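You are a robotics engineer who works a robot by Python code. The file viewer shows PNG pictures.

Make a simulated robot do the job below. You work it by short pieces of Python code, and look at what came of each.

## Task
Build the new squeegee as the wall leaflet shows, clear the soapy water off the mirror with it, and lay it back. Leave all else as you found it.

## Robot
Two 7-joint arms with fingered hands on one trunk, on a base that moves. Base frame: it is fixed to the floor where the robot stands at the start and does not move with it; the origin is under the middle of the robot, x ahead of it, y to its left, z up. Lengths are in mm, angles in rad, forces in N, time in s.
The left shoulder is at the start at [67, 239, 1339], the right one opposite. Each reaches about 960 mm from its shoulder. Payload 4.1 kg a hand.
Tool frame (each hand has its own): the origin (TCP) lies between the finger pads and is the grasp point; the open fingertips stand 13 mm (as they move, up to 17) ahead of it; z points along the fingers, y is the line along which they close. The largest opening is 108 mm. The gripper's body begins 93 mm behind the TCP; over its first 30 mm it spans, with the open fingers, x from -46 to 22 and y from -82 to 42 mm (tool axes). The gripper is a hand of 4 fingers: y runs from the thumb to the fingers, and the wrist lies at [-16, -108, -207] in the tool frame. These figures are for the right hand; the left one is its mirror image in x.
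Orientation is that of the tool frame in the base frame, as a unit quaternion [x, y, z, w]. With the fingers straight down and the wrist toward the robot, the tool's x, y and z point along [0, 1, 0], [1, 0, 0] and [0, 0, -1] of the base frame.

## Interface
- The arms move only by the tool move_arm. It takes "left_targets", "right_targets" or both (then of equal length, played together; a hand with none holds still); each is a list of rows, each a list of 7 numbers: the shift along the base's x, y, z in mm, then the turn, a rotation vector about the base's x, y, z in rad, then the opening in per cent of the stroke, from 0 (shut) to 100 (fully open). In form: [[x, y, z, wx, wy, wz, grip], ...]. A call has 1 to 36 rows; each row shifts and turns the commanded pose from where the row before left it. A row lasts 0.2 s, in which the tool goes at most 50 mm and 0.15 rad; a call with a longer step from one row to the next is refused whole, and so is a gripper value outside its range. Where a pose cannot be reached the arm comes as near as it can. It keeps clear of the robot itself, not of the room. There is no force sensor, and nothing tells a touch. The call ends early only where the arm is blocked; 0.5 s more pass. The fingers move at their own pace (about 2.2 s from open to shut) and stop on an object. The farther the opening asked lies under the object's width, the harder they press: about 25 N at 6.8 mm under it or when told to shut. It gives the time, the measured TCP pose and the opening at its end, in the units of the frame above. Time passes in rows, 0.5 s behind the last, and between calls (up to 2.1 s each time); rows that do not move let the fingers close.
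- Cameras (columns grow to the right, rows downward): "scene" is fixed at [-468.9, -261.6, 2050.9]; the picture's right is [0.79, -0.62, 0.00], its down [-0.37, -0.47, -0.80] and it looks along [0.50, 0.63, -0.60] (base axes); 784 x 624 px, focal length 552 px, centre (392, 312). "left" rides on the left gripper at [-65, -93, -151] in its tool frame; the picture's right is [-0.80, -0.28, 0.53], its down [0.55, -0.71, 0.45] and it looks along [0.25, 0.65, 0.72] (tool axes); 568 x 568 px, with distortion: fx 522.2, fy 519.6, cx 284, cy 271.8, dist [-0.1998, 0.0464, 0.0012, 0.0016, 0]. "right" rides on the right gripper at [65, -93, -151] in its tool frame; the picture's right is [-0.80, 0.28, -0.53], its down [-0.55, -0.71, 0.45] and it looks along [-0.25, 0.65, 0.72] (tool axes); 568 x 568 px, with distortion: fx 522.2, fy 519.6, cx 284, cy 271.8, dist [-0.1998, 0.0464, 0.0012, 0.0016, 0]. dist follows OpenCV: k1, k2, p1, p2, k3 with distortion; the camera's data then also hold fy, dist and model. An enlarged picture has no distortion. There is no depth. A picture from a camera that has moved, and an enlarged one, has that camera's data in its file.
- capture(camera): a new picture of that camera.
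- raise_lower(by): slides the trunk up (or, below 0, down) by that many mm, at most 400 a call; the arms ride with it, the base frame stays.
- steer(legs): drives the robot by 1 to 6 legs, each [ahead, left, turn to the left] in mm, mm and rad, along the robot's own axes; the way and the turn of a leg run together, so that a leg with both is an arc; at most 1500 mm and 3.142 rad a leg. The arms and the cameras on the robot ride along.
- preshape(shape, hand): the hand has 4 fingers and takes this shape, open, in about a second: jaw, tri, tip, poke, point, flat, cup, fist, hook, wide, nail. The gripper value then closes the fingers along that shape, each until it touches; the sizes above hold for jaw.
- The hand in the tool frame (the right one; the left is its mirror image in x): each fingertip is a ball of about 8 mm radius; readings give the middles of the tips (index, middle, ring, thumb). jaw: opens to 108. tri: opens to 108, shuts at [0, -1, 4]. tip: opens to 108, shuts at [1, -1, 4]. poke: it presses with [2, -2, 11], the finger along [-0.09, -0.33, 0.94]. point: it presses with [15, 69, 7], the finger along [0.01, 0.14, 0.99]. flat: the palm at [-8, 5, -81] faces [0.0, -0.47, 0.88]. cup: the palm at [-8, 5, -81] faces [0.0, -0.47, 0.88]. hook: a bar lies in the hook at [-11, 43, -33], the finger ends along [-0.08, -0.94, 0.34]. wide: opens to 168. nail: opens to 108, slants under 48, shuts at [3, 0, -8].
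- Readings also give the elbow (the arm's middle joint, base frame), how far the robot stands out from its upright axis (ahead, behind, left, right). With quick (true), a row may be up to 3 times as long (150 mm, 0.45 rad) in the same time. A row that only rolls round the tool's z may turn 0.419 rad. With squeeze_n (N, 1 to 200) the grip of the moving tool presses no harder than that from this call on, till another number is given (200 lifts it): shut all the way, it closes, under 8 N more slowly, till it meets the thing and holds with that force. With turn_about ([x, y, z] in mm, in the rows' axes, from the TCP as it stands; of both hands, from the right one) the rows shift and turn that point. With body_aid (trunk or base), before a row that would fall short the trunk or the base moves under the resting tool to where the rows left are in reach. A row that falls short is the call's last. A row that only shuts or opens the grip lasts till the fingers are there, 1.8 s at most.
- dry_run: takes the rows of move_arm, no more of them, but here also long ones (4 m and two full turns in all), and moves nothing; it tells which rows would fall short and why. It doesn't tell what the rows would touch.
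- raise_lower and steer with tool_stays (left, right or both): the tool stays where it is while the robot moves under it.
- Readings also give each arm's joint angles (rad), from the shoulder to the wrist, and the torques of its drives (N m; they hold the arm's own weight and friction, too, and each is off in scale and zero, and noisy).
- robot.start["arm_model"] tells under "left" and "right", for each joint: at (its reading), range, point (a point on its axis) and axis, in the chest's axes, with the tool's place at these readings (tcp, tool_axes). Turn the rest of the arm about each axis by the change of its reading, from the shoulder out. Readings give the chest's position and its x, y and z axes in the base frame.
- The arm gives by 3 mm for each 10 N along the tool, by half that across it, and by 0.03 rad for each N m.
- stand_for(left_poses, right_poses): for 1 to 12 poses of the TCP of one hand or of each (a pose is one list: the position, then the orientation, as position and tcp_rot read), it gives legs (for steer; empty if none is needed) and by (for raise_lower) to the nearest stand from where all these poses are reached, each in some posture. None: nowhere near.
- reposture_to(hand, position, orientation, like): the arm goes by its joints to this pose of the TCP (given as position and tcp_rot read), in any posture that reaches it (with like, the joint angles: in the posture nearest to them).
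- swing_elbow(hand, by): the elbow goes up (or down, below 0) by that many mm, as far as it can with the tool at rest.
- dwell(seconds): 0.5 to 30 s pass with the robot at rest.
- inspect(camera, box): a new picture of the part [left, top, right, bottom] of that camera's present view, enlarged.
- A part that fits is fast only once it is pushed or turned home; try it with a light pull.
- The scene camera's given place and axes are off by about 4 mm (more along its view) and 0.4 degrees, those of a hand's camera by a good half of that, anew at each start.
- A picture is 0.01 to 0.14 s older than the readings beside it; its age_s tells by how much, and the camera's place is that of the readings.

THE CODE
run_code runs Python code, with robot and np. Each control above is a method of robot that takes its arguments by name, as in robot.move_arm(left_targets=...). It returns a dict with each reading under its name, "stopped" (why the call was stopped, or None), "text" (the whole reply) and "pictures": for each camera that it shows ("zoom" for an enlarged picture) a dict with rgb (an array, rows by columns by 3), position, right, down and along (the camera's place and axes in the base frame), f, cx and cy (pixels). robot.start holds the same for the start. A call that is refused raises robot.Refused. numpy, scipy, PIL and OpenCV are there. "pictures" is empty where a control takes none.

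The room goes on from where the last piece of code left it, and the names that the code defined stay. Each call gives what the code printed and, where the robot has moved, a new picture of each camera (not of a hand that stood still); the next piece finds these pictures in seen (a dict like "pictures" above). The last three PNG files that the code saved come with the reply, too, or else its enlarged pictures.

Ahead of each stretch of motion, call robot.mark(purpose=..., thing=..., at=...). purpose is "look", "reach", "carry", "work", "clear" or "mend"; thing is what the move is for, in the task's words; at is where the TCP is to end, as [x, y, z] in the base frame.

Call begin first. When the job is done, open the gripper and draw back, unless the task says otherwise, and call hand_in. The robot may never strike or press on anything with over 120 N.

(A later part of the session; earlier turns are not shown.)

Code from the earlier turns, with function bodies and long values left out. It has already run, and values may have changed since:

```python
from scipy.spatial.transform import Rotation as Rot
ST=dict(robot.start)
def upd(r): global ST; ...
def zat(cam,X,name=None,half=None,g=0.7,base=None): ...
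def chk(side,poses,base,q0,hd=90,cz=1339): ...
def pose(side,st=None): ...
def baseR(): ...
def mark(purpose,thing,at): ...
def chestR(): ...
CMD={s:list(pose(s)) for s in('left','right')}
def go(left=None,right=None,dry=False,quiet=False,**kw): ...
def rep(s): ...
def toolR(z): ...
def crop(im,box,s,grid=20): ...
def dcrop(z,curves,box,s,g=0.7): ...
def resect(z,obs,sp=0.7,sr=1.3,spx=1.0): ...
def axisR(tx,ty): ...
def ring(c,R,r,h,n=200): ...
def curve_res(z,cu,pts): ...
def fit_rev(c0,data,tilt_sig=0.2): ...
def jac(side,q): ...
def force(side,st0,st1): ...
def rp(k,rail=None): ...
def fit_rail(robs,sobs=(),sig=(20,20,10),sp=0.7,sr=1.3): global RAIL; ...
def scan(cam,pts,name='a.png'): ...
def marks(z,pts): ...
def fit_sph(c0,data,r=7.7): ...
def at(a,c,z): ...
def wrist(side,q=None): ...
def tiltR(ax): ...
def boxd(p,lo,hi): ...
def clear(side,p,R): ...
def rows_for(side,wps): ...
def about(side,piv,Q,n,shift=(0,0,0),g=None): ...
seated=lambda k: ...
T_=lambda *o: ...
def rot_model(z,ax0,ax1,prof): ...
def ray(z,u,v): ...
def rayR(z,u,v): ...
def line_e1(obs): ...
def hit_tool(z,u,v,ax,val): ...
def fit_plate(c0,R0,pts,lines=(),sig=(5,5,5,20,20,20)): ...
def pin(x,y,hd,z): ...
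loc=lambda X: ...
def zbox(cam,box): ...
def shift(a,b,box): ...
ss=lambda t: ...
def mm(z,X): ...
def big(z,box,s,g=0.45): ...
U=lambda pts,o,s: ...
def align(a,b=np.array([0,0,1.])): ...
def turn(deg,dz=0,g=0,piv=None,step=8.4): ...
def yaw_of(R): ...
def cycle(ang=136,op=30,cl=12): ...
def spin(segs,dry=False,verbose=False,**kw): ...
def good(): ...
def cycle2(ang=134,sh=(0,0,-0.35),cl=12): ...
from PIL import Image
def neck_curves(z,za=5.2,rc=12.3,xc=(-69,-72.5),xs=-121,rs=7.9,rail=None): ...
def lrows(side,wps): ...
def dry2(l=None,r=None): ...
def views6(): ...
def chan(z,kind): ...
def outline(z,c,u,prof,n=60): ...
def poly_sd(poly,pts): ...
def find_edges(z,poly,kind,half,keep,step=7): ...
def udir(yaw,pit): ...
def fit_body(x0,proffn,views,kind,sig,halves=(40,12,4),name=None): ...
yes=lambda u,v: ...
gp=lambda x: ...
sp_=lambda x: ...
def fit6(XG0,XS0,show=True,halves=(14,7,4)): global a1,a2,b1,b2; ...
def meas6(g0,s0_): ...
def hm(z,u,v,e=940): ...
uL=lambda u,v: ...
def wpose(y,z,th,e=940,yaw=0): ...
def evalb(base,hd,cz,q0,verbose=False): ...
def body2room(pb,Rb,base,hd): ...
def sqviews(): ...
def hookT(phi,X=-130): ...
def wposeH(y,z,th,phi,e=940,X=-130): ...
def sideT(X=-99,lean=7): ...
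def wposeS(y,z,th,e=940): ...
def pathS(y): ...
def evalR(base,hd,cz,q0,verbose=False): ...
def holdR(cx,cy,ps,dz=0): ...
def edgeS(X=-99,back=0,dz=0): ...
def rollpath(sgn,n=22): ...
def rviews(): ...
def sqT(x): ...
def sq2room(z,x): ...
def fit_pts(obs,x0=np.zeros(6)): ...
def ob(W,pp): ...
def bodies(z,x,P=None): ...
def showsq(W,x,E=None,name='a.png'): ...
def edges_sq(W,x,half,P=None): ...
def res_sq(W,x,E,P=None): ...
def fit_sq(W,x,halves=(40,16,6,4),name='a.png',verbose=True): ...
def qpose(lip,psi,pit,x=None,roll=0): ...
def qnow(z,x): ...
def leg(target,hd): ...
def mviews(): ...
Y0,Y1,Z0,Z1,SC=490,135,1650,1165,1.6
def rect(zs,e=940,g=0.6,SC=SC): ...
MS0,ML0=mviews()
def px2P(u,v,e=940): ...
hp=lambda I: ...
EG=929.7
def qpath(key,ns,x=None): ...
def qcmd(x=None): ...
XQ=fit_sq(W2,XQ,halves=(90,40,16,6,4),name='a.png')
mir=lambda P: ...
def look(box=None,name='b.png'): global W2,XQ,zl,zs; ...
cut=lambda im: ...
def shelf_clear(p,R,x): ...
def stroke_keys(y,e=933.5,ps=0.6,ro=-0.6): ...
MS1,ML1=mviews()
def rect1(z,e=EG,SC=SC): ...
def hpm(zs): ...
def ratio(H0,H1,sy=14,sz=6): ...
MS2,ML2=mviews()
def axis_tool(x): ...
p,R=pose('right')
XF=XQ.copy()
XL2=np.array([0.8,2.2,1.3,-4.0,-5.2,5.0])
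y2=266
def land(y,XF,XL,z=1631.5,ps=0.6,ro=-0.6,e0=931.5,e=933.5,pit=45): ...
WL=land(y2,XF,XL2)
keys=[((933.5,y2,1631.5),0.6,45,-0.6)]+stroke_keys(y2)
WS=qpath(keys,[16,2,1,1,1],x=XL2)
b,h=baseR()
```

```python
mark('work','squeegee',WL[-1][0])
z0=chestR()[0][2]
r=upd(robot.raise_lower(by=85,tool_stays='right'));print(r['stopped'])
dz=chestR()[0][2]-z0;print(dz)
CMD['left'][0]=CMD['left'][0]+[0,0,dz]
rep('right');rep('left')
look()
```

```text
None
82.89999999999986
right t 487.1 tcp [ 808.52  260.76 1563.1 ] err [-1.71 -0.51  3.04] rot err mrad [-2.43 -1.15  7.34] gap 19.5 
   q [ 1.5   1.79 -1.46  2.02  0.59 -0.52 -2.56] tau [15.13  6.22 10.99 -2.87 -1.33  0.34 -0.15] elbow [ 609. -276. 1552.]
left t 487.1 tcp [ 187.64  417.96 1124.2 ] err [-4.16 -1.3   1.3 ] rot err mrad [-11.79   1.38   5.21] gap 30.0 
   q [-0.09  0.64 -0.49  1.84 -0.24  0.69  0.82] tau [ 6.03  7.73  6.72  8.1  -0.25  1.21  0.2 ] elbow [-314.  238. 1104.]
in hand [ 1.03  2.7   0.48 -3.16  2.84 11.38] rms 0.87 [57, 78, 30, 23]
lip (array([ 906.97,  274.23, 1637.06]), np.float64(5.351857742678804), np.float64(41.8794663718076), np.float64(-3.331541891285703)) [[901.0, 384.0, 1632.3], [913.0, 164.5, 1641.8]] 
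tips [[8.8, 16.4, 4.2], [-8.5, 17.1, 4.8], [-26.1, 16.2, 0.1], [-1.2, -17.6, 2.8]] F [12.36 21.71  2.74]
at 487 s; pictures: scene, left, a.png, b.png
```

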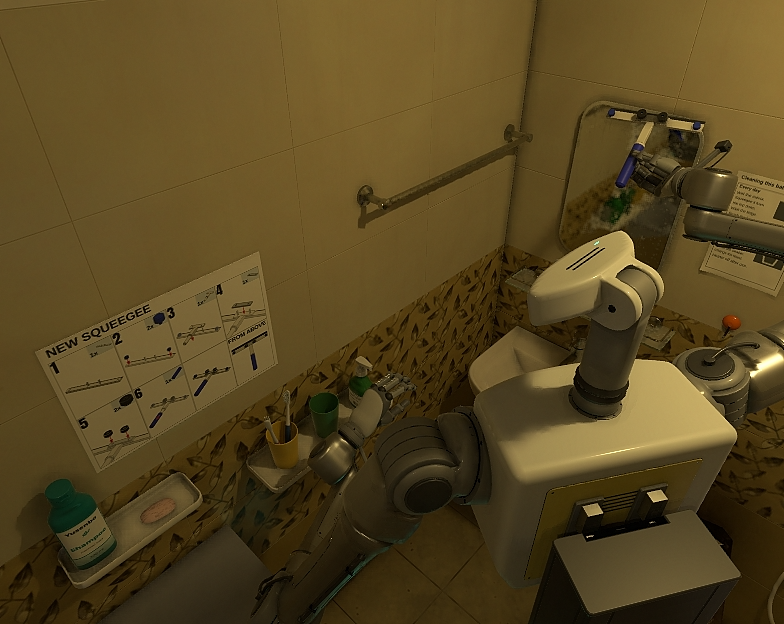

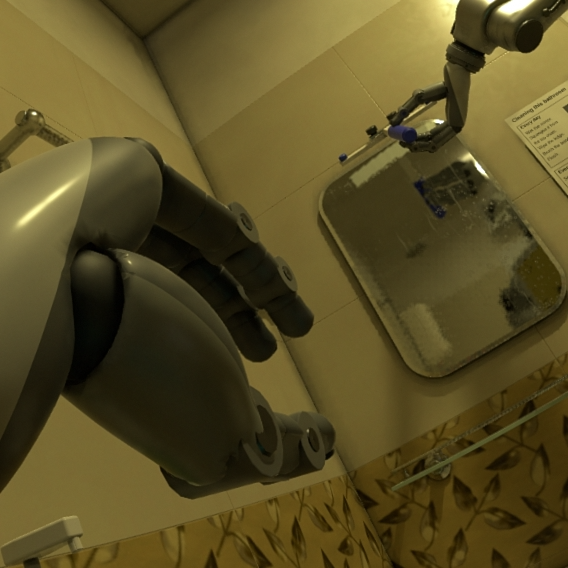

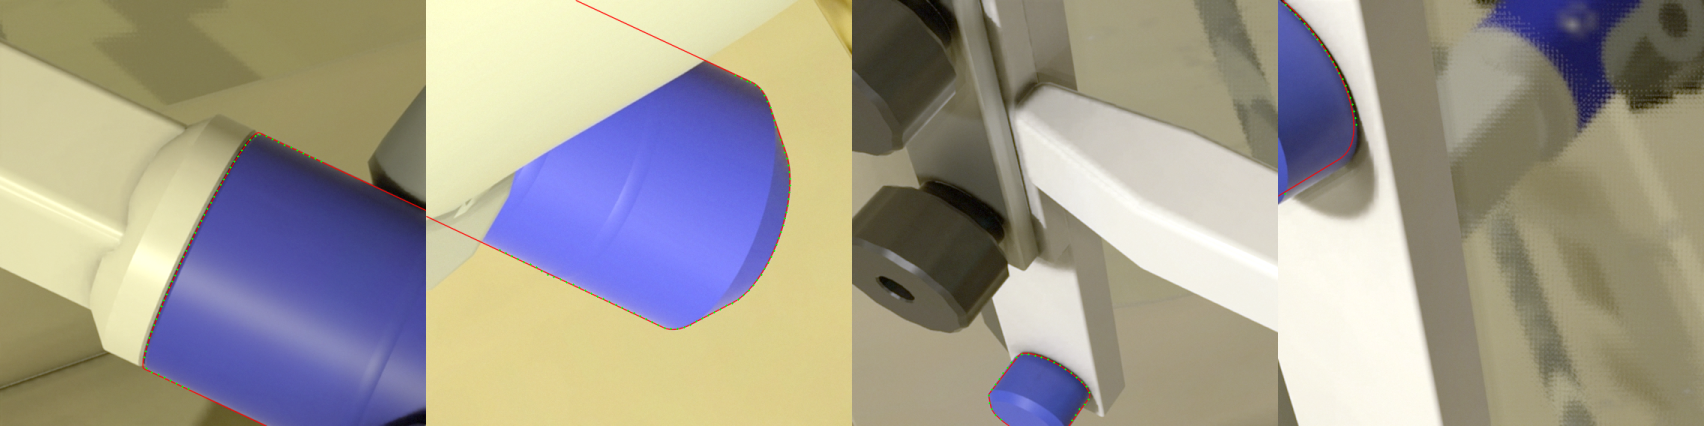

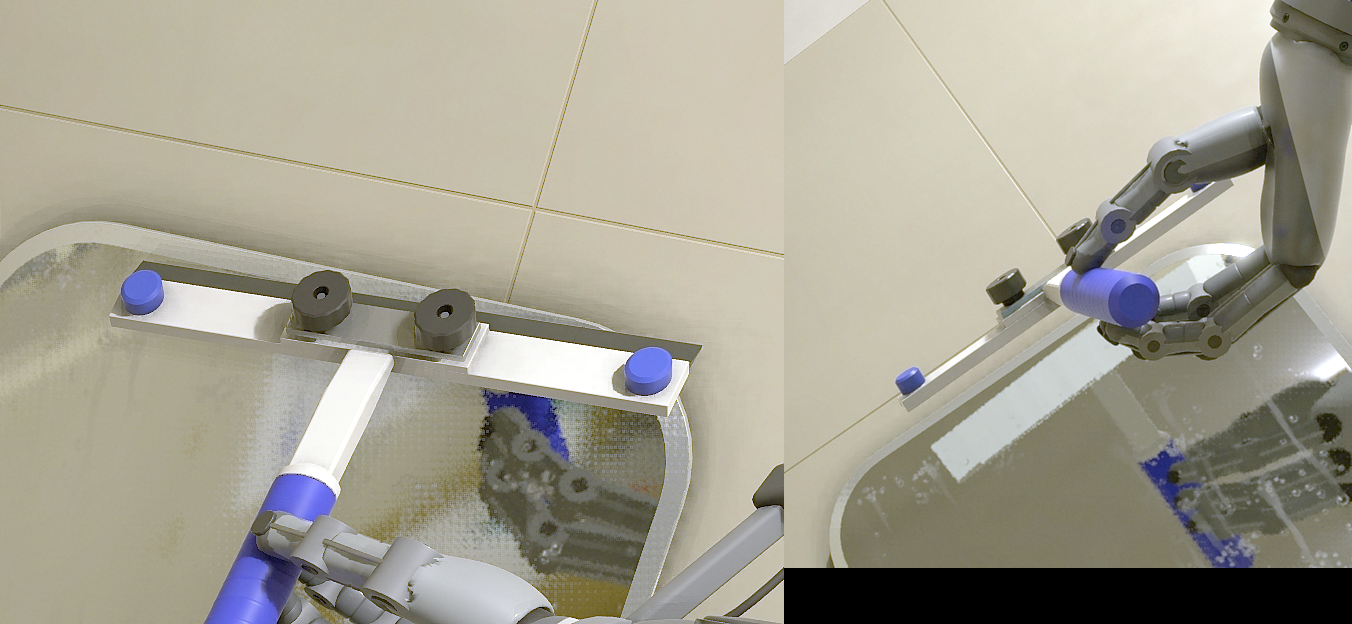

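```python
XF=XQ.copy();XF[5]+=0.3
XL2=np.array([0.8,2.0,1.3,-4.0,-5.2,2.0])
WL=land(y2,XF,XL2,z=1631.5)
WS=qpath(keys,[16,2,1,1,1],x=XL2)
b,h=baseR();cz=chestR()[0][2]
chk('right',{str(i):(w[0],w[1]) for i,w in enumerate(WL+WS) if i<5 or i%4==0 or i>20},b,ST['right_joint angles'],hd=h,cz=cz)
print([shelf_clear(w[0],w[1],XL2) for w in WS[-7:]])
go(right=WL+WS,dry=True);
```

```text
0          [ 1.39  1.74 -1.43  1.93  0.34 -0.51 -2.38] err 0.0 marg 0.58 elb [ 620. -266. 1539.] wr [ 700.   64. 1559.] a6 [0.13 0.14 0.98]
1          [ 1.39  1.73 -1.43  1.91  0.34 -0.49 -2.38] err 0.0 marg 0.61 elb [ 621. -264. 1538.] wr [ 708.   64. 1558.] a6 [0.13 0.14 0.98]
2          [ 1.46  1.74 -1.47  1.9   0.55 -0.44 -2.55] err 0.0 marg 0.45 elb [ 618. -266. 1545.] wr [ 719.   58. 1570.] a6 [0.31 0.08 0.95]
3          [ 1.53  1.75 -1.51  1.9   0.79 -0.42 -2.77] err 0.0 marg 0.24 elb [ 616. -267. 1551.] wr [ 731.   54. 1583.] a6 [0.5  0.01 0.86]
4          [ 1.73  1.75 -1.68  1.88  1.05 -0.41 -2.98] err 0.0 marg 0.02 elb [ 612. -265. 1564.] wr [ 743.   51. 1594.] a6 [ 0.68 -0.06  0.73]
8          [ 1.31  1.73 -1.49  1.87  0.51 -0.27 -2.53] err 0.0 marg 0.47 elb [ 622. -267. 1528.] wr [ 743.   51. 1503.] a6 [0.36 0.19 0.91]
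12         [ 0.78  1.63 -1.09  1.79  0.09 -0.24 -2.25] err 0.0 marg 0.72 elb [ 635. -265. 1463.] wr [ 743.   51. 1411.] a6 [0.11 0.33 0.94]
16         [ 0.48  1.44 -0.84  1.69 -0.13 -0.23 -2.22] err 0.0 marg 0.79 elb [ 635. -263. 1380.] wr [ 743.   51. 1320.] a6 [0.09 0.34 0.94]
20         [ 0.32  1.22 -0.69  1.54 -0.29 -0.18 -2.28] err 0.0 marg 0.72 elb [ 615. -254. 1290.] wr [ 743.   51. 1228.] a6 [0.15 0.31 0.94]
21         [ 0.33  1.23 -0.72  1.55 -0.25 -0.17 -2.26] err 0.0 marg 0.74 elb [ 616. -254. 1292.] wr [ 741.   51. 1223.] a6 [0.18 0.32 0.93]
22         [ 0.34  1.23 -0.75  1.56 -0.21 -0.16 -2.24] err 0.0 marg 0.77 elb [ 617. -253. 1295.] wr [ 740.   51. 1219.] a6 [0.22 0.34 0.92]
23         [ 0.37  1.27 -0.83  1.58 -0.12 -0.14 -2.18] err 0.0 marg 0.82 elb [ 622. -252. 1309.] wr [ 740.   51. 1220.] a6 [0.27 0.36 0.89]
24         [ 0.41  1.3  -0.89  1.6  -0.05 -0.12 -2.14] err 0.0 marg 0.86 elb [ 626. -251. 1321.] wr [ 741.   51. 1222.] a6 [0.31 0.38 0.87]
25         [ 0.43  1.31 -0.92  1.6  -0.01 -0.1  -2.12] err 0.0 marg 0.88 elb [ 629. -250. 1328.] wr [ 742.   51. 1223.] a6 [0.33 0.39 0.86]
[np.float64(56.3), np.float64(34.7), np.float64(27.6), np.float64(19.9), np.float64(17.0), np.float64(16.1), np.float64(14.3)]
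27 rows; every row is in reach
right fingertips at the last pose, as now bent (base frame): [[780.0, 381.0, 1138.0], [763.0, 381.0, 1132.0], [746.0, 377.0, 1127.0], [760.0, 376.0, 1167.0]]
at 487 s; pictures: scene
```

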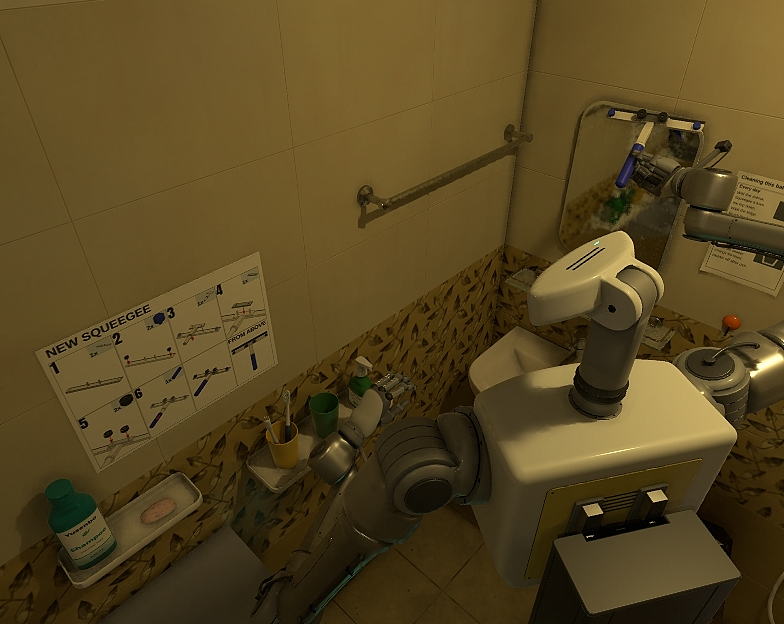

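```python
XL2=np.array([0.8,2.0,1.3,-4.0,-5.2,4.0])
WL=land(y2,XF,XL2,z=1631.5)
stF=dict(ST)
mark('work','squeegee on the mirror',WL[-1][0])
go(right=WL);look();print(qcmd(XL2))
```

```text
right t 488.8 tcp [ 835.81  257.99 1554.3 ] err [-2.87 -2.34  2.77] rot err mrad [ 2.51 -8.35  4.31] gap 19.4 
   q [ 1.58  1.78 -1.53  1.92  0.94 -0.42 -2.88] tau [14.31  4.64 11.11 -3.89 -1.25  0.55  0.07] elbow [ 608. -270. 1556.]
["right joints allow a turn about the tool's z of: [0.0, -3.84]"]
in hand [ 0.16  2.82  1.57 -6.16 -1.76  5.95] rms 1.22 [48, 67, 43, 28]
lip (array([ 934.16,  268.8 , 1629.23]), np.float64(3.428963286748129), np.float64(42.041822306606775), np.float64(-4.225258256593353)) [[933.0, 378.6, 1623.2], [935.3, 159.0, 1635.3]] 
tips [[8.1, 15.4, 3.6], [-8.5, 17.1, 4.8], [-26.7, 17.0, 0.1], [-0.6, -20.1, 2.9]] F [-5.22 -7.06 -1.15]
(array([ 933.5,  266. , 1631.5]), np.float64(0.600000000000002), np.float64(45.00000000000001), np.float64(-0.600000000000001))
at 489 s; pictures: scene, right, a.png, b.png
```

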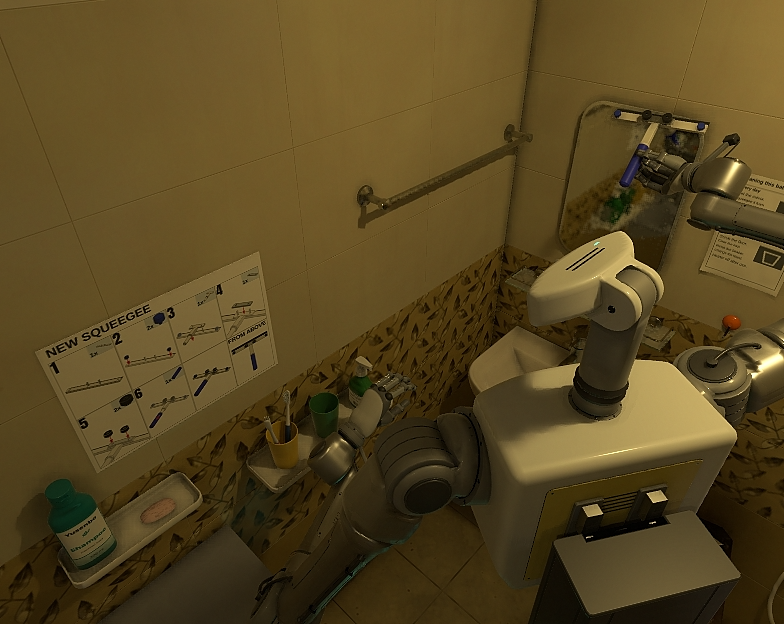

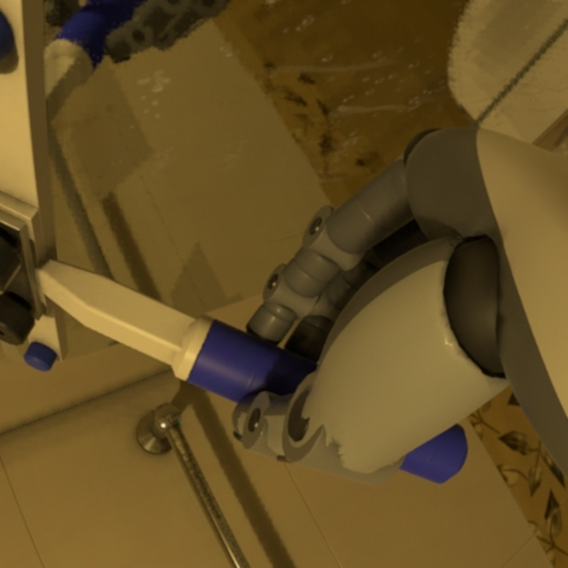

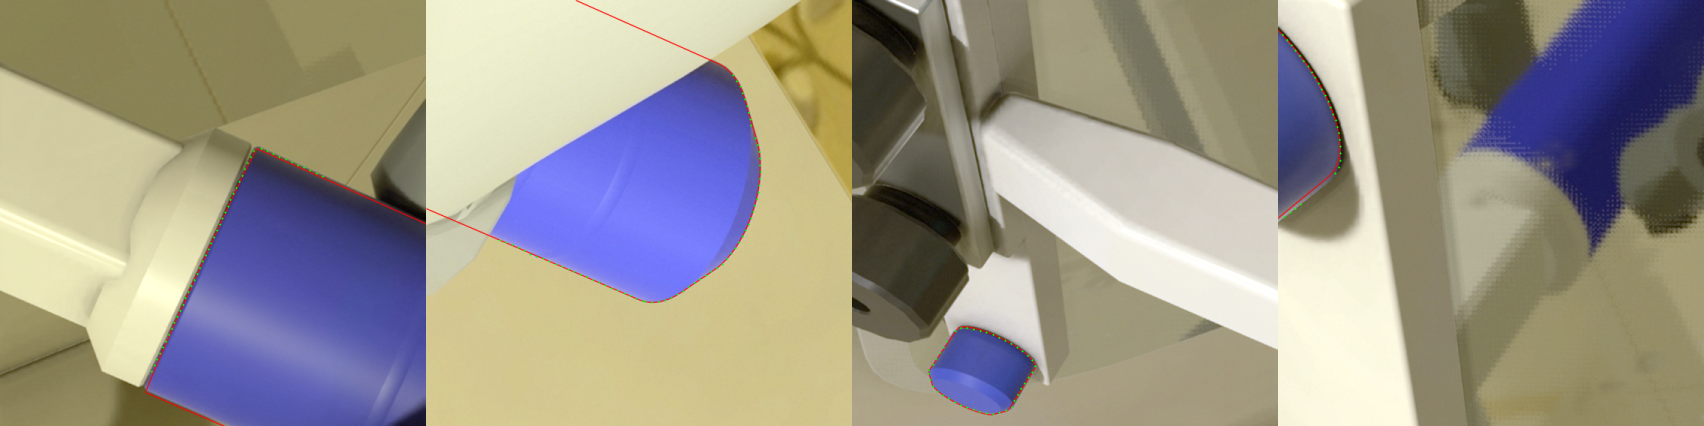

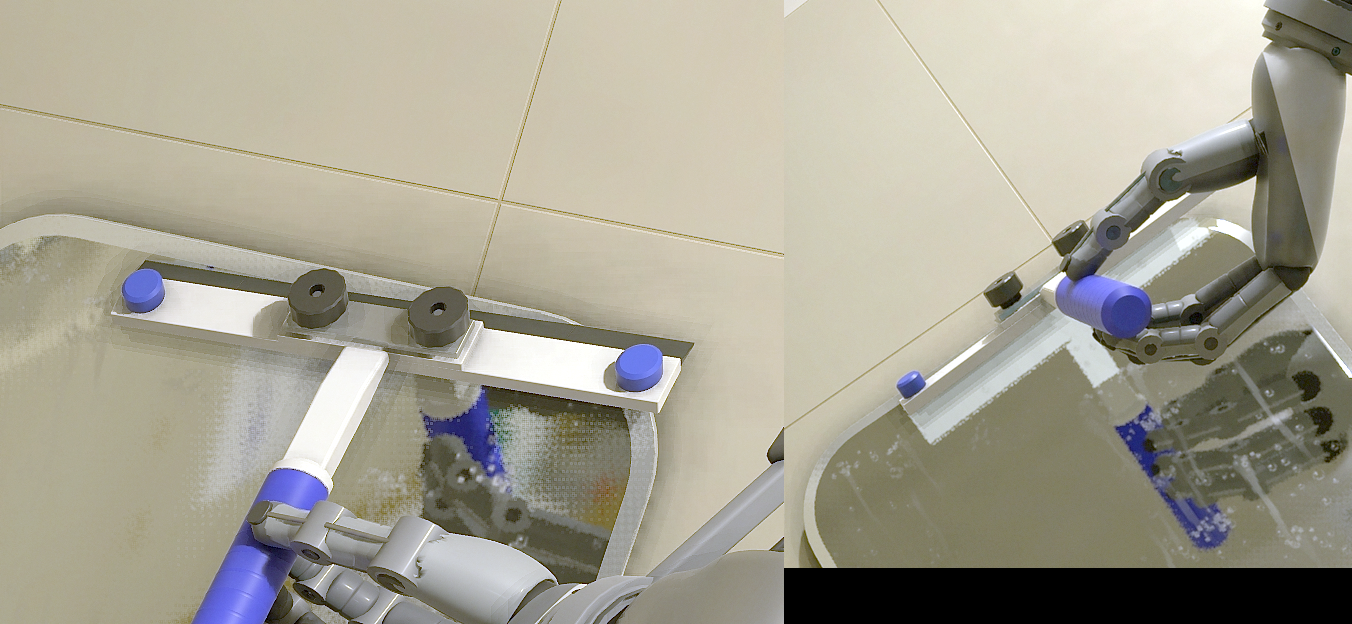

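```python
def stroke_rows(y,XA,XB,z0,e0,e=936.,eb=935.5,n=16,ps=0.6,ro=-0.6):
    W=[]
    zs_=list(np.linspace(z0,1265,n+1)[1:])
    for i,z in enumerate(zs_):
        f=(i+1)/n;W.append((*qpose((e+(eb-e)*f,y,z),ps,45,x=XA*(1-f)+XB*f,roll=ro),None,1))
    ks=stroke_keys(y,e=eb,ps=ps,ro=ro)
    W+=qpath(ks,[2,1,1,1],x=XB)
    W.append((*qpose((eb-26,y,1192),ps,24,x=XB,roll=ro),None,1))
    return W
XB=XL2.copy();XB[5]=2.5
XFn=np.array([0.8,2.6,0.8,-4.5,2.8,4.0])
y3=360
WS=stroke_rows(y2,XL2,XB,1631.5,933.5)
WU=qpath([((915,y2,1177),0.6,16,-0.6),((908,y2+8,1215),0.6,22,-0.6),((908,y3,1600),0.6,45,-0.6),((912,y3,1634),0.6,45,-0.6)],[1,10,1],x=XFn)
print(len(WS),len(WU),[shelf_clear(w[0],w[1],XB) for w in (WS+WU)[16:26]])
print([w[0].round() for w in (WS+WU)[19:26]])
chk('right',{str(i):(w[0],w[1]) for i,w in enumerate(WS+WU) if i%3==0},b,ST['right_joint angles'],hd=h,cz=cz)
go(right=WS+WU,dry=True);
```

```text
22 12 [np.float64(26.8), np.float64(19.1), np.float64(16.4), np.float64(15.0), np.float64(14.0), np.float64(28.0), np.float64(51.9), np.float64(81.5), np.float64(111.4), np.float64(140.9)]
[array([ 820.,  260., 1150.]), array([ 818.,  260., 1148.]), array([ 792.,  260., 1151.]), array([ 790.,  267., 1179.]), array([ 791.,  276., 1212.]), array([ 793.,  285., 1246.]), array([ 795.,  293., 1280.])]
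0          [ 1.52  1.75 -1.53  1.89  0.85 -0.38 -2.79] err 0.0 marg 0.21 elb [ 617. -266. 1549.] wr [ 740.   53. 1567.] a6 [0.56 0.01 0.83]
3          [ 1.21  1.72 -1.39  1.87  0.45 -0.29 -2.47] err 0.0 marg 0.53 elb [ 624. -267. 1521.] wr [ 741.   52. 1499.] a6 [0.32 0.2  0.93]
6          [ 0.86  1.65 -1.14  1.81  0.13 -0.26 -2.25] err 0.0 marg 0.7 elb [ 633. -266. 1477.] wr [ 741.   52. 1431.] a6 [0.12 0.31 0.94]
9          [ 0.6   1.53 -0.94  1.74 -0.07 -0.25 -2.18] err 0.0 marg 0.77 elb [ 637. -264. 1419.] wr [ 742.   52. 1363.] a6 [0.06 0.35 0.94]
12         [ 0.43  1.38 -0.8   1.65 -0.21 -0.23 -2.19] err 0.0 marg 0.81 elb [ 632. -260. 1355.] wr [ 743.   52. 1295.] a6 [0.07 0.35 0.94]
15         [ 0.32  1.21 -0.69  1.53 -0.32 -0.17 -2.24] err 0.0 marg 0.76 elb [ 615. -253. 1289.] wr [ 743.   51. 1227.] a6 [0.11 0.32 0.94]
18         [ 0.38  1.27 -0.83  1.57 -0.16 -0.14 -2.14] err 0.0 marg 0.86 elb [ 622. -251. 1309.] wr [ 740.   51. 1219.] a6 [0.24 0.37 0.9 ]
21         [ 0.39  1.32 -0.9   1.68 -0.07 -0.18 -2.07] err 0.0 marg 0.83 elb [ 626. -258. 1327.] wr [ 717.   51. 1226.] a6 [0.29 0.4  0.87]
24         [ 0.54  1.41 -0.94  1.8  -0.05 -0.35 -2.12] err 0.0 marg 0.71 elb [ 638. -248. 1371.] wr [ 700.   77. 1301.] a6 [0.18 0.36 0.92]
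27         [ 0.8   1.49 -1.06  1.87  0.15 -0.45 -2.29] err 0.0 marg 0.65 elb [ 647. -230. 1428.] wr [ 700.  103. 1391.] a6 [0.22 0.28 0.93]
30         [ 1.07  1.51 -1.15  1.86  0.39 -0.52 -2.53] err 0.0 marg 0.47 elb [ 650. -207. 1472.] wr [ 704.  129. 1482.] a6 [0.31 0.15 0.94]
33         [ 1.33  1.5  -1.2   1.79  0.67 -0.59 -2.82] err 0.0 marg 0.19 elb [ 648. -184. 1512.] wr [ 712.  146. 1576.] a6 [ 0.46 -0.01  0.89]
34 rows; every row is in reach
right fingertips at the last pose, as now bent (base frame): [[770.0, 474.0, 1553.0], [760.0, 476.0, 1539.0], [747.0, 474.0, 1525.0], [739.0, 468.0, 1569.0]]
at 489 s; pictures: scene
```

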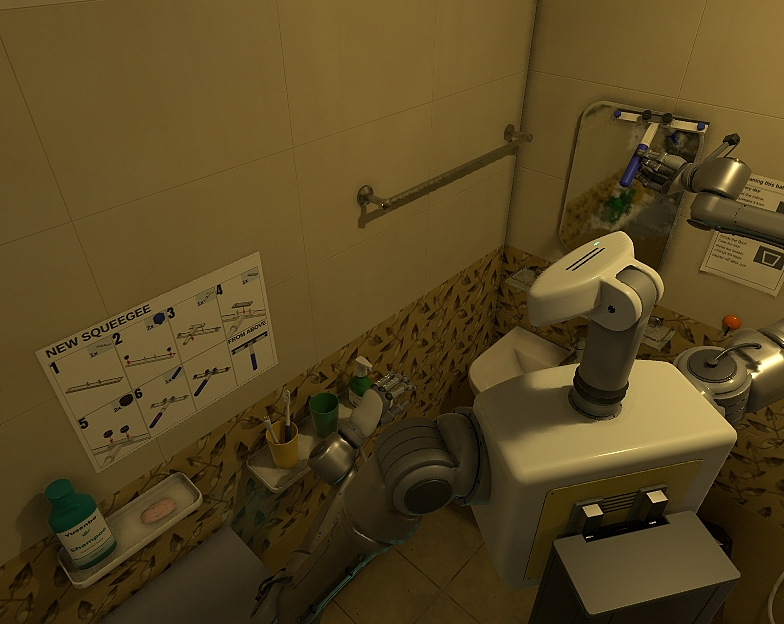

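```python
WS[-1]=(WS[-1][0],WS[-1][1],None,2)
mark('work','wipe the mirror with the squeegee',WU[-1][0])
go(right=WS+WU);XQ=XFn.copy();look()
def mviews():
    s=[zbox('scene',b) for b in([560,92,720,219],[545,165,705,292])]
    l=[zat('left',(EG,y,z),half=88) for y,z in((312,1560),(312,1410),(312,1265))]
    return s,l
s,l=mviews();Image.fromarray(np.hstack([rect(s,EG),rect(l,EG)])).save('c.png')
```

```text
right t 496.4 tcp [ 813.37  352.75 1556.3 ] err [-3.75 -0.97  2.02] rot err mrad [-0.6   0.19  9.55] gap 20.1 
   q [ 1.61  1.56 -1.58  1.81  0.57 -0.48 -2.62] tau [18.96  4.79 11.65 -3.33 -1.38  0.25 -0.05] elbow [ 636. -192. 1555.]
["right joints allow a turn about the tool's z of: [0.349, -3.665]"]
in hand [ 0.96 -0.36  2.13 -0.58  1.99 10.67] rms 1.3 [34, 82, 2, 5]
lip (array([ 903.94,  372.43, 1638.74]), np.float64(10.759923343658933), np.float64(45.9979383443098), np.float64(-3.789899038798429)) [[888.6, 481.2, 1633.7], [919.3, 263.6, 1643.8]] 
tips [[7.2, 16.7, 4.3], [-9.5, 17.5, 4.3], [-27.6, 16.1, 0.2], [0.7, -17.8, 2.7]] F [-3.47 -5.74 -2.46]
at 497 s; pictures: scene, right, a.png, b.png, c.png
```

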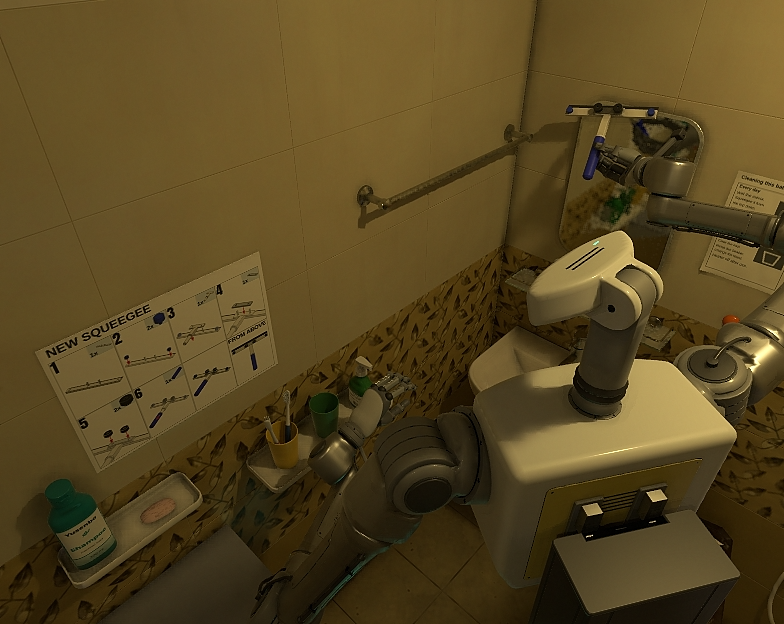

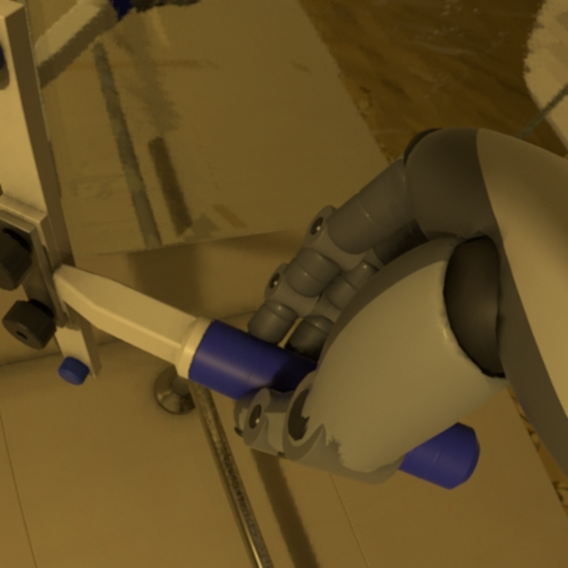

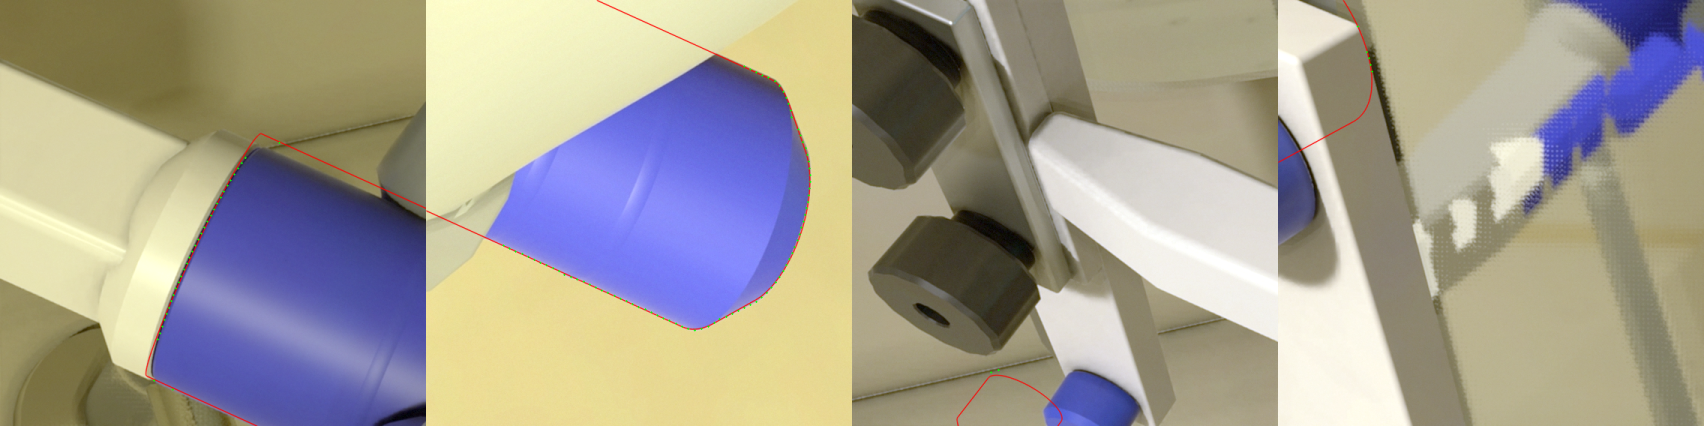

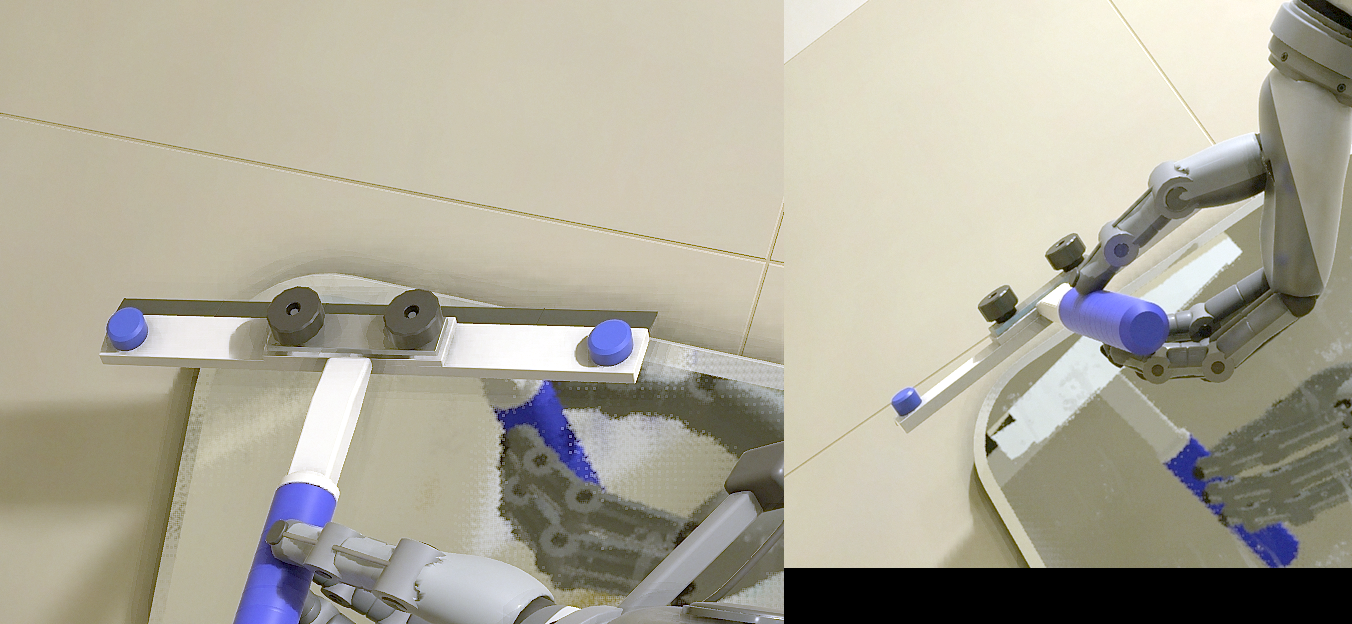

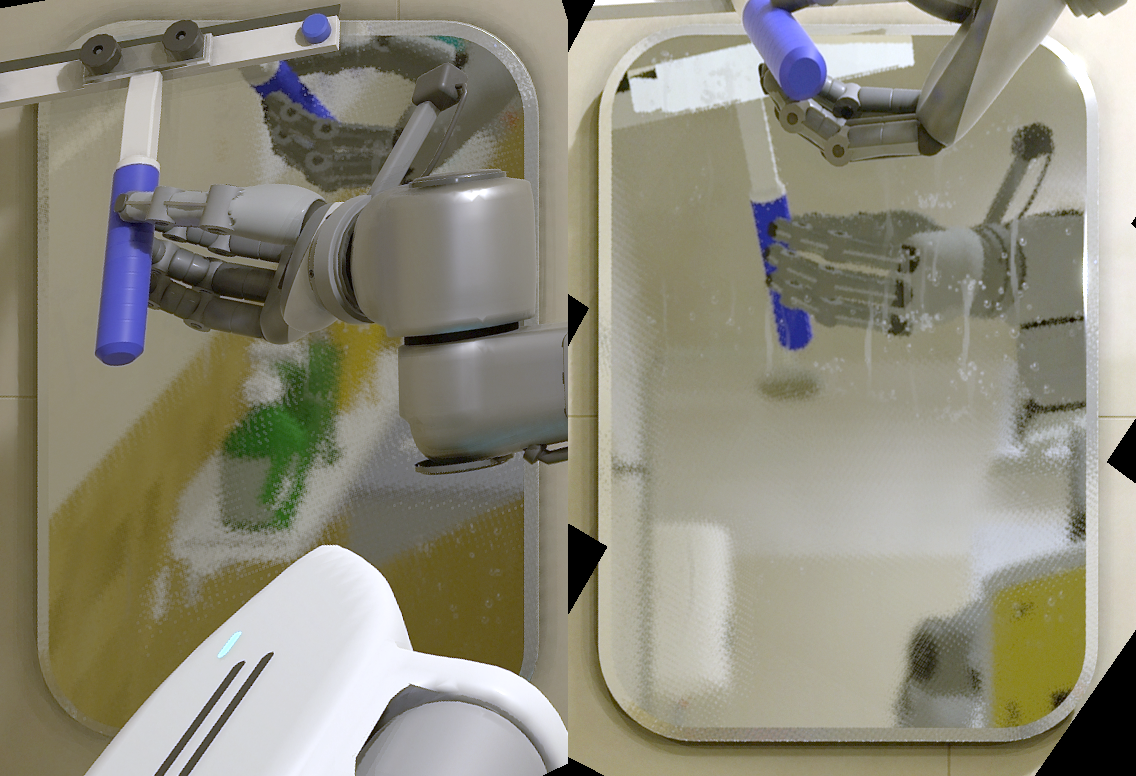

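```python
XQ=np.array([1.0,2.6,0.8,-2,2.5,15.5]);look()
p0,d=axis_tool(XQ)
for t,n in zip(np.array(ST['right_fingertips']),('index','middle','ring','thumb')):
    s_=(t-p0)@d;v=t-(p0+s_*d);print('  ',n,'s',round(s_,1),'off',v.round(1),'dist',np.linalg.norm(v).round(1),'ang',np.degrees(np.arctan2(v[2],abs(v[1]))).round(1))
print(Y0,Y1,Z0,Z1,SC)
```

```text
in hand [-0.05  3.86  0.32 -4.74  3.05 14.51] rms 0.76 [53, 83, 26, 10]
lip (array([ 905.4 ,  383.86, 1634.2 ]), np.float64(15.776223537271987), np.float64(44.08805552133845), np.float64(-11.44147789581011)) [[890.7, 491.7, 1618.5], [920.1, 276.0, 1649.9]] 
tips [[7.2, 16.7, 4.3], [-9.5, 17.5, 4.3], [-27.6, 16.1, 0.2], [0.7, -17.8, 2.7]] F [-3.47 -5.74 -2.46]
   index s 7.3 off [ 0.9 16.3 -5.2] dist 17.1 ang -17.6
   middle s -8.1 off [-1.4 18.   0.5] dist 18.1 ang 1.5
   ring s -26.5 off [-2.4 17.8  3.1] dist 18.2 ang 9.8
   thumb s -1.5 off [  2.6 -17.7  -3.6] dist 18.2 ang -11.4
490 135 1650 1165 1.6
at 497 s; pictures: a.png, b.png
```

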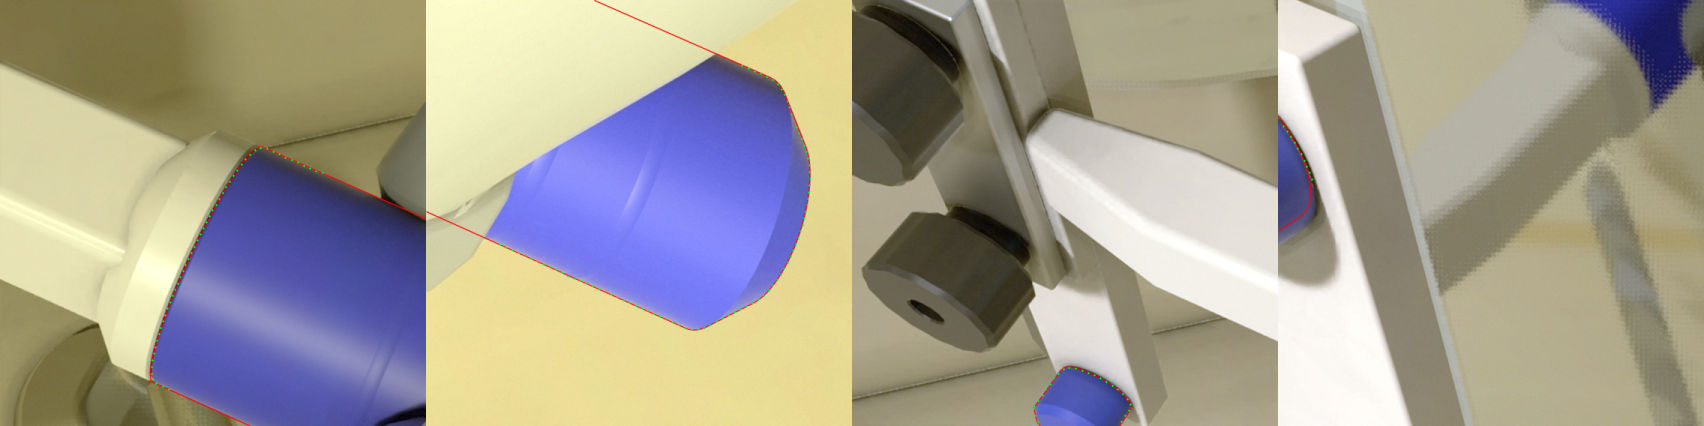

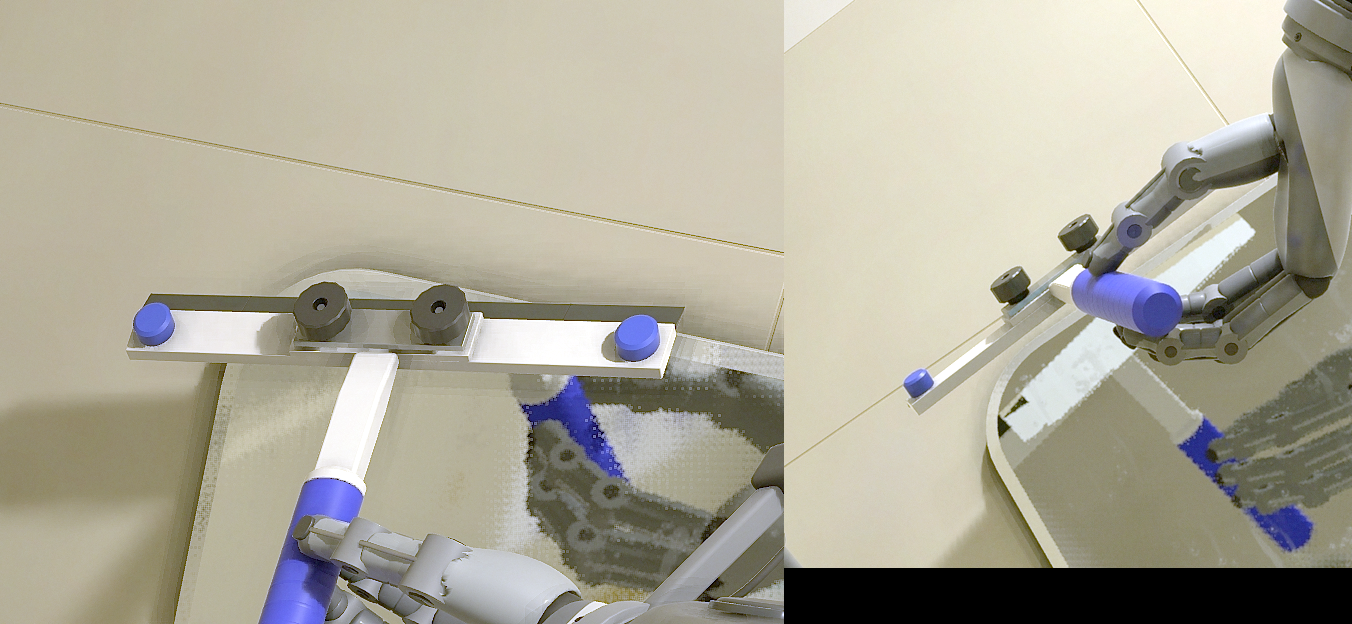

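```python
def lviews():
    return [zat('left',(EG,y,z),half=56) for z in(1560,1460,1360,1260) for y in(385,240)]
L2=lviews()
H0=hpm(ML0);H2=hpm(L2)
def g8(H,k=9): return np.clip(100+k*H,0,255).astype(np.uint8)
def grid(im):
    im=np.dstack([im]*3).copy() if im.ndim==2 else im.copy()
    for y in np.linspace(460.5,164.5,6):
        x=int((Y0-y)*SC);im[:12,x]=[255,0,0];im[-12:,x]=[255,0,0]
    for z in np.linspace(1628,1195,9):
        v=int((Z0-z)*SC);im[v,:24]=[255,0,0];im[v,-24:]=[255,0,0]
    return im
Image.fromarray(np.hstack([grid(g8(H0)),grid(g8(H2)),grid(rect(L2,EG))])).save('a.png')
Image.fromarray(np.hstack([grid(rect(MS0,EG)),grid(rect(ML0,EG))])).save('b.png')
```

```text
at 497 s; pictures: a.png, b.png
```

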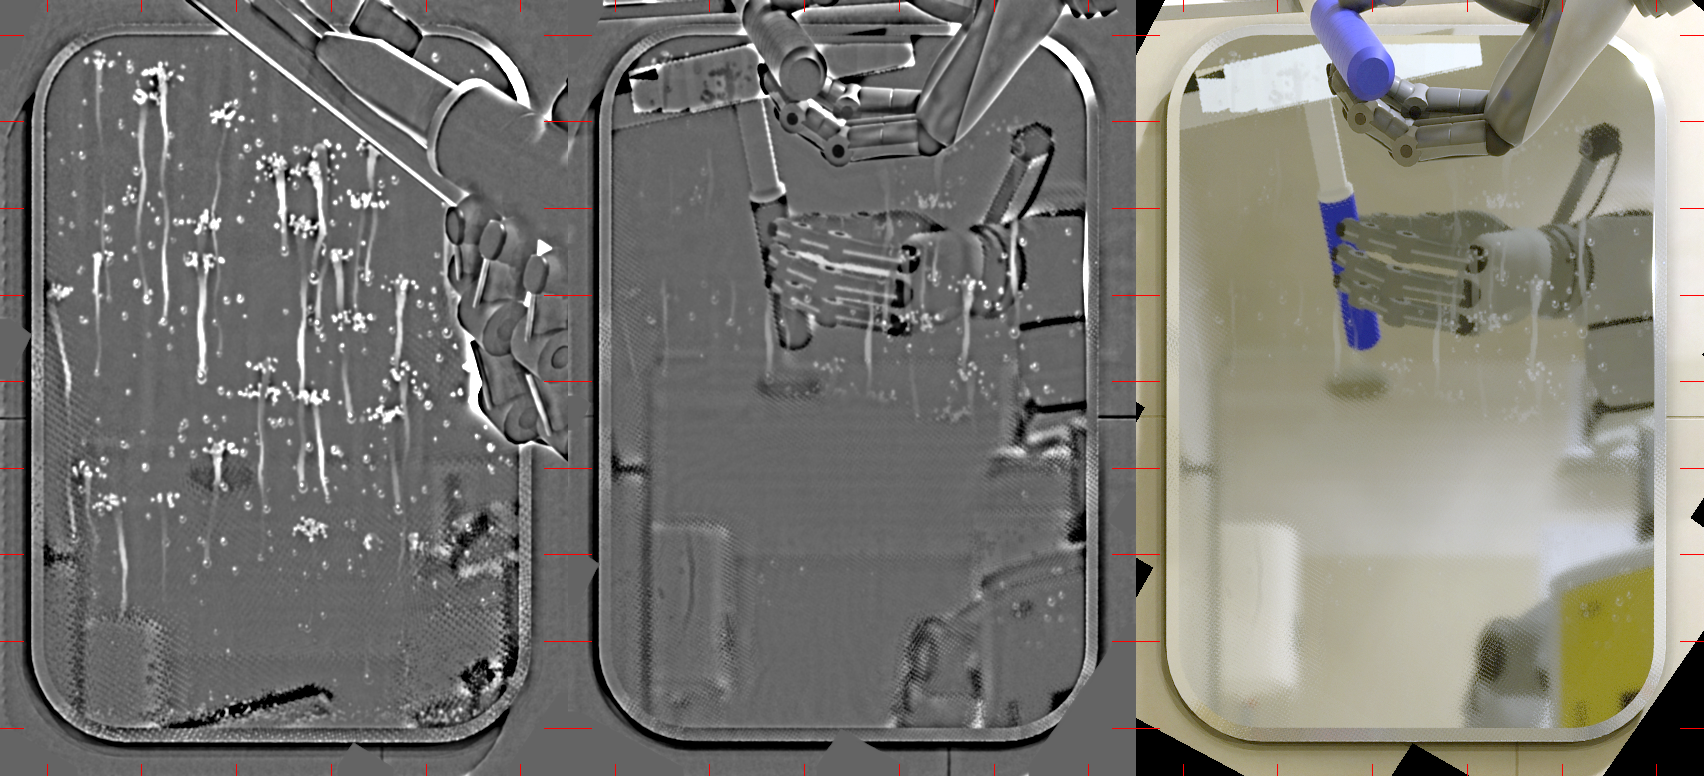

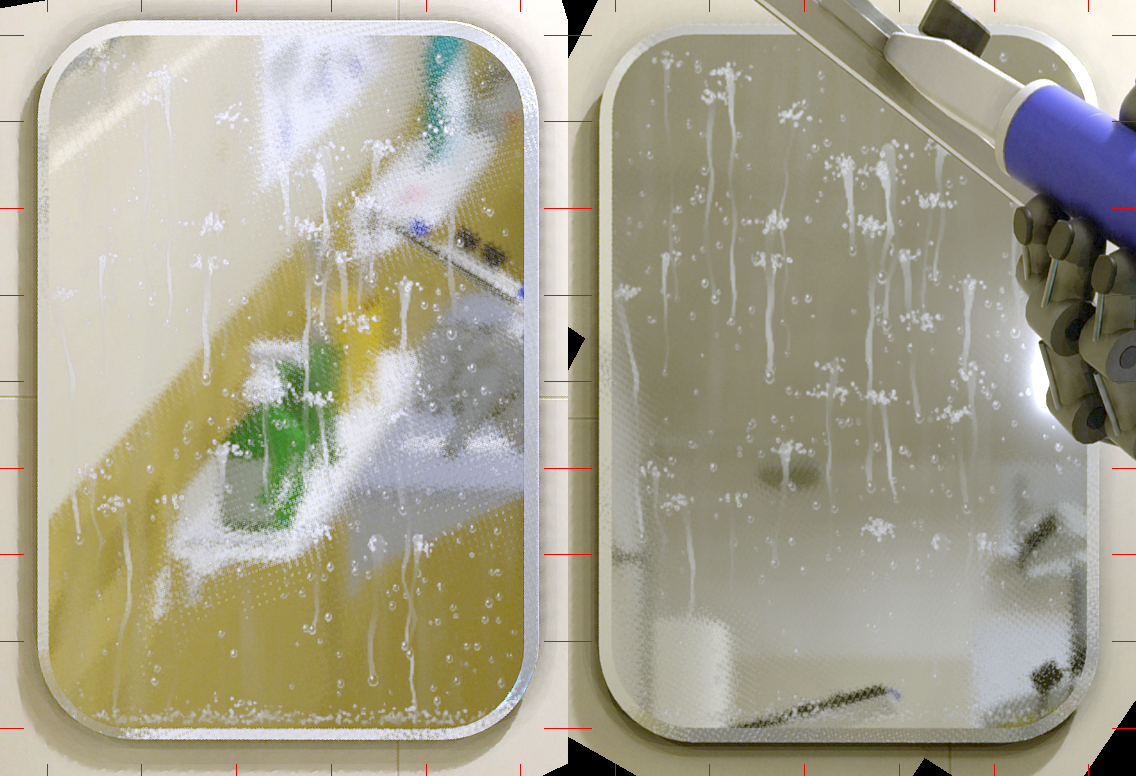

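```python
Image.fromarray(np.hstack([grid(g8(hpm(x))) for x in (ML1,ML2,L2)])).save('a.png')
Image.fromarray(np.hstack([grid(rect(x,EG)) for x in (MS1,MS2,s if isinstance(s,list) else MS2)])).save('b.png')
```

```text
at 497 s; pictures: a.png, b.png
```

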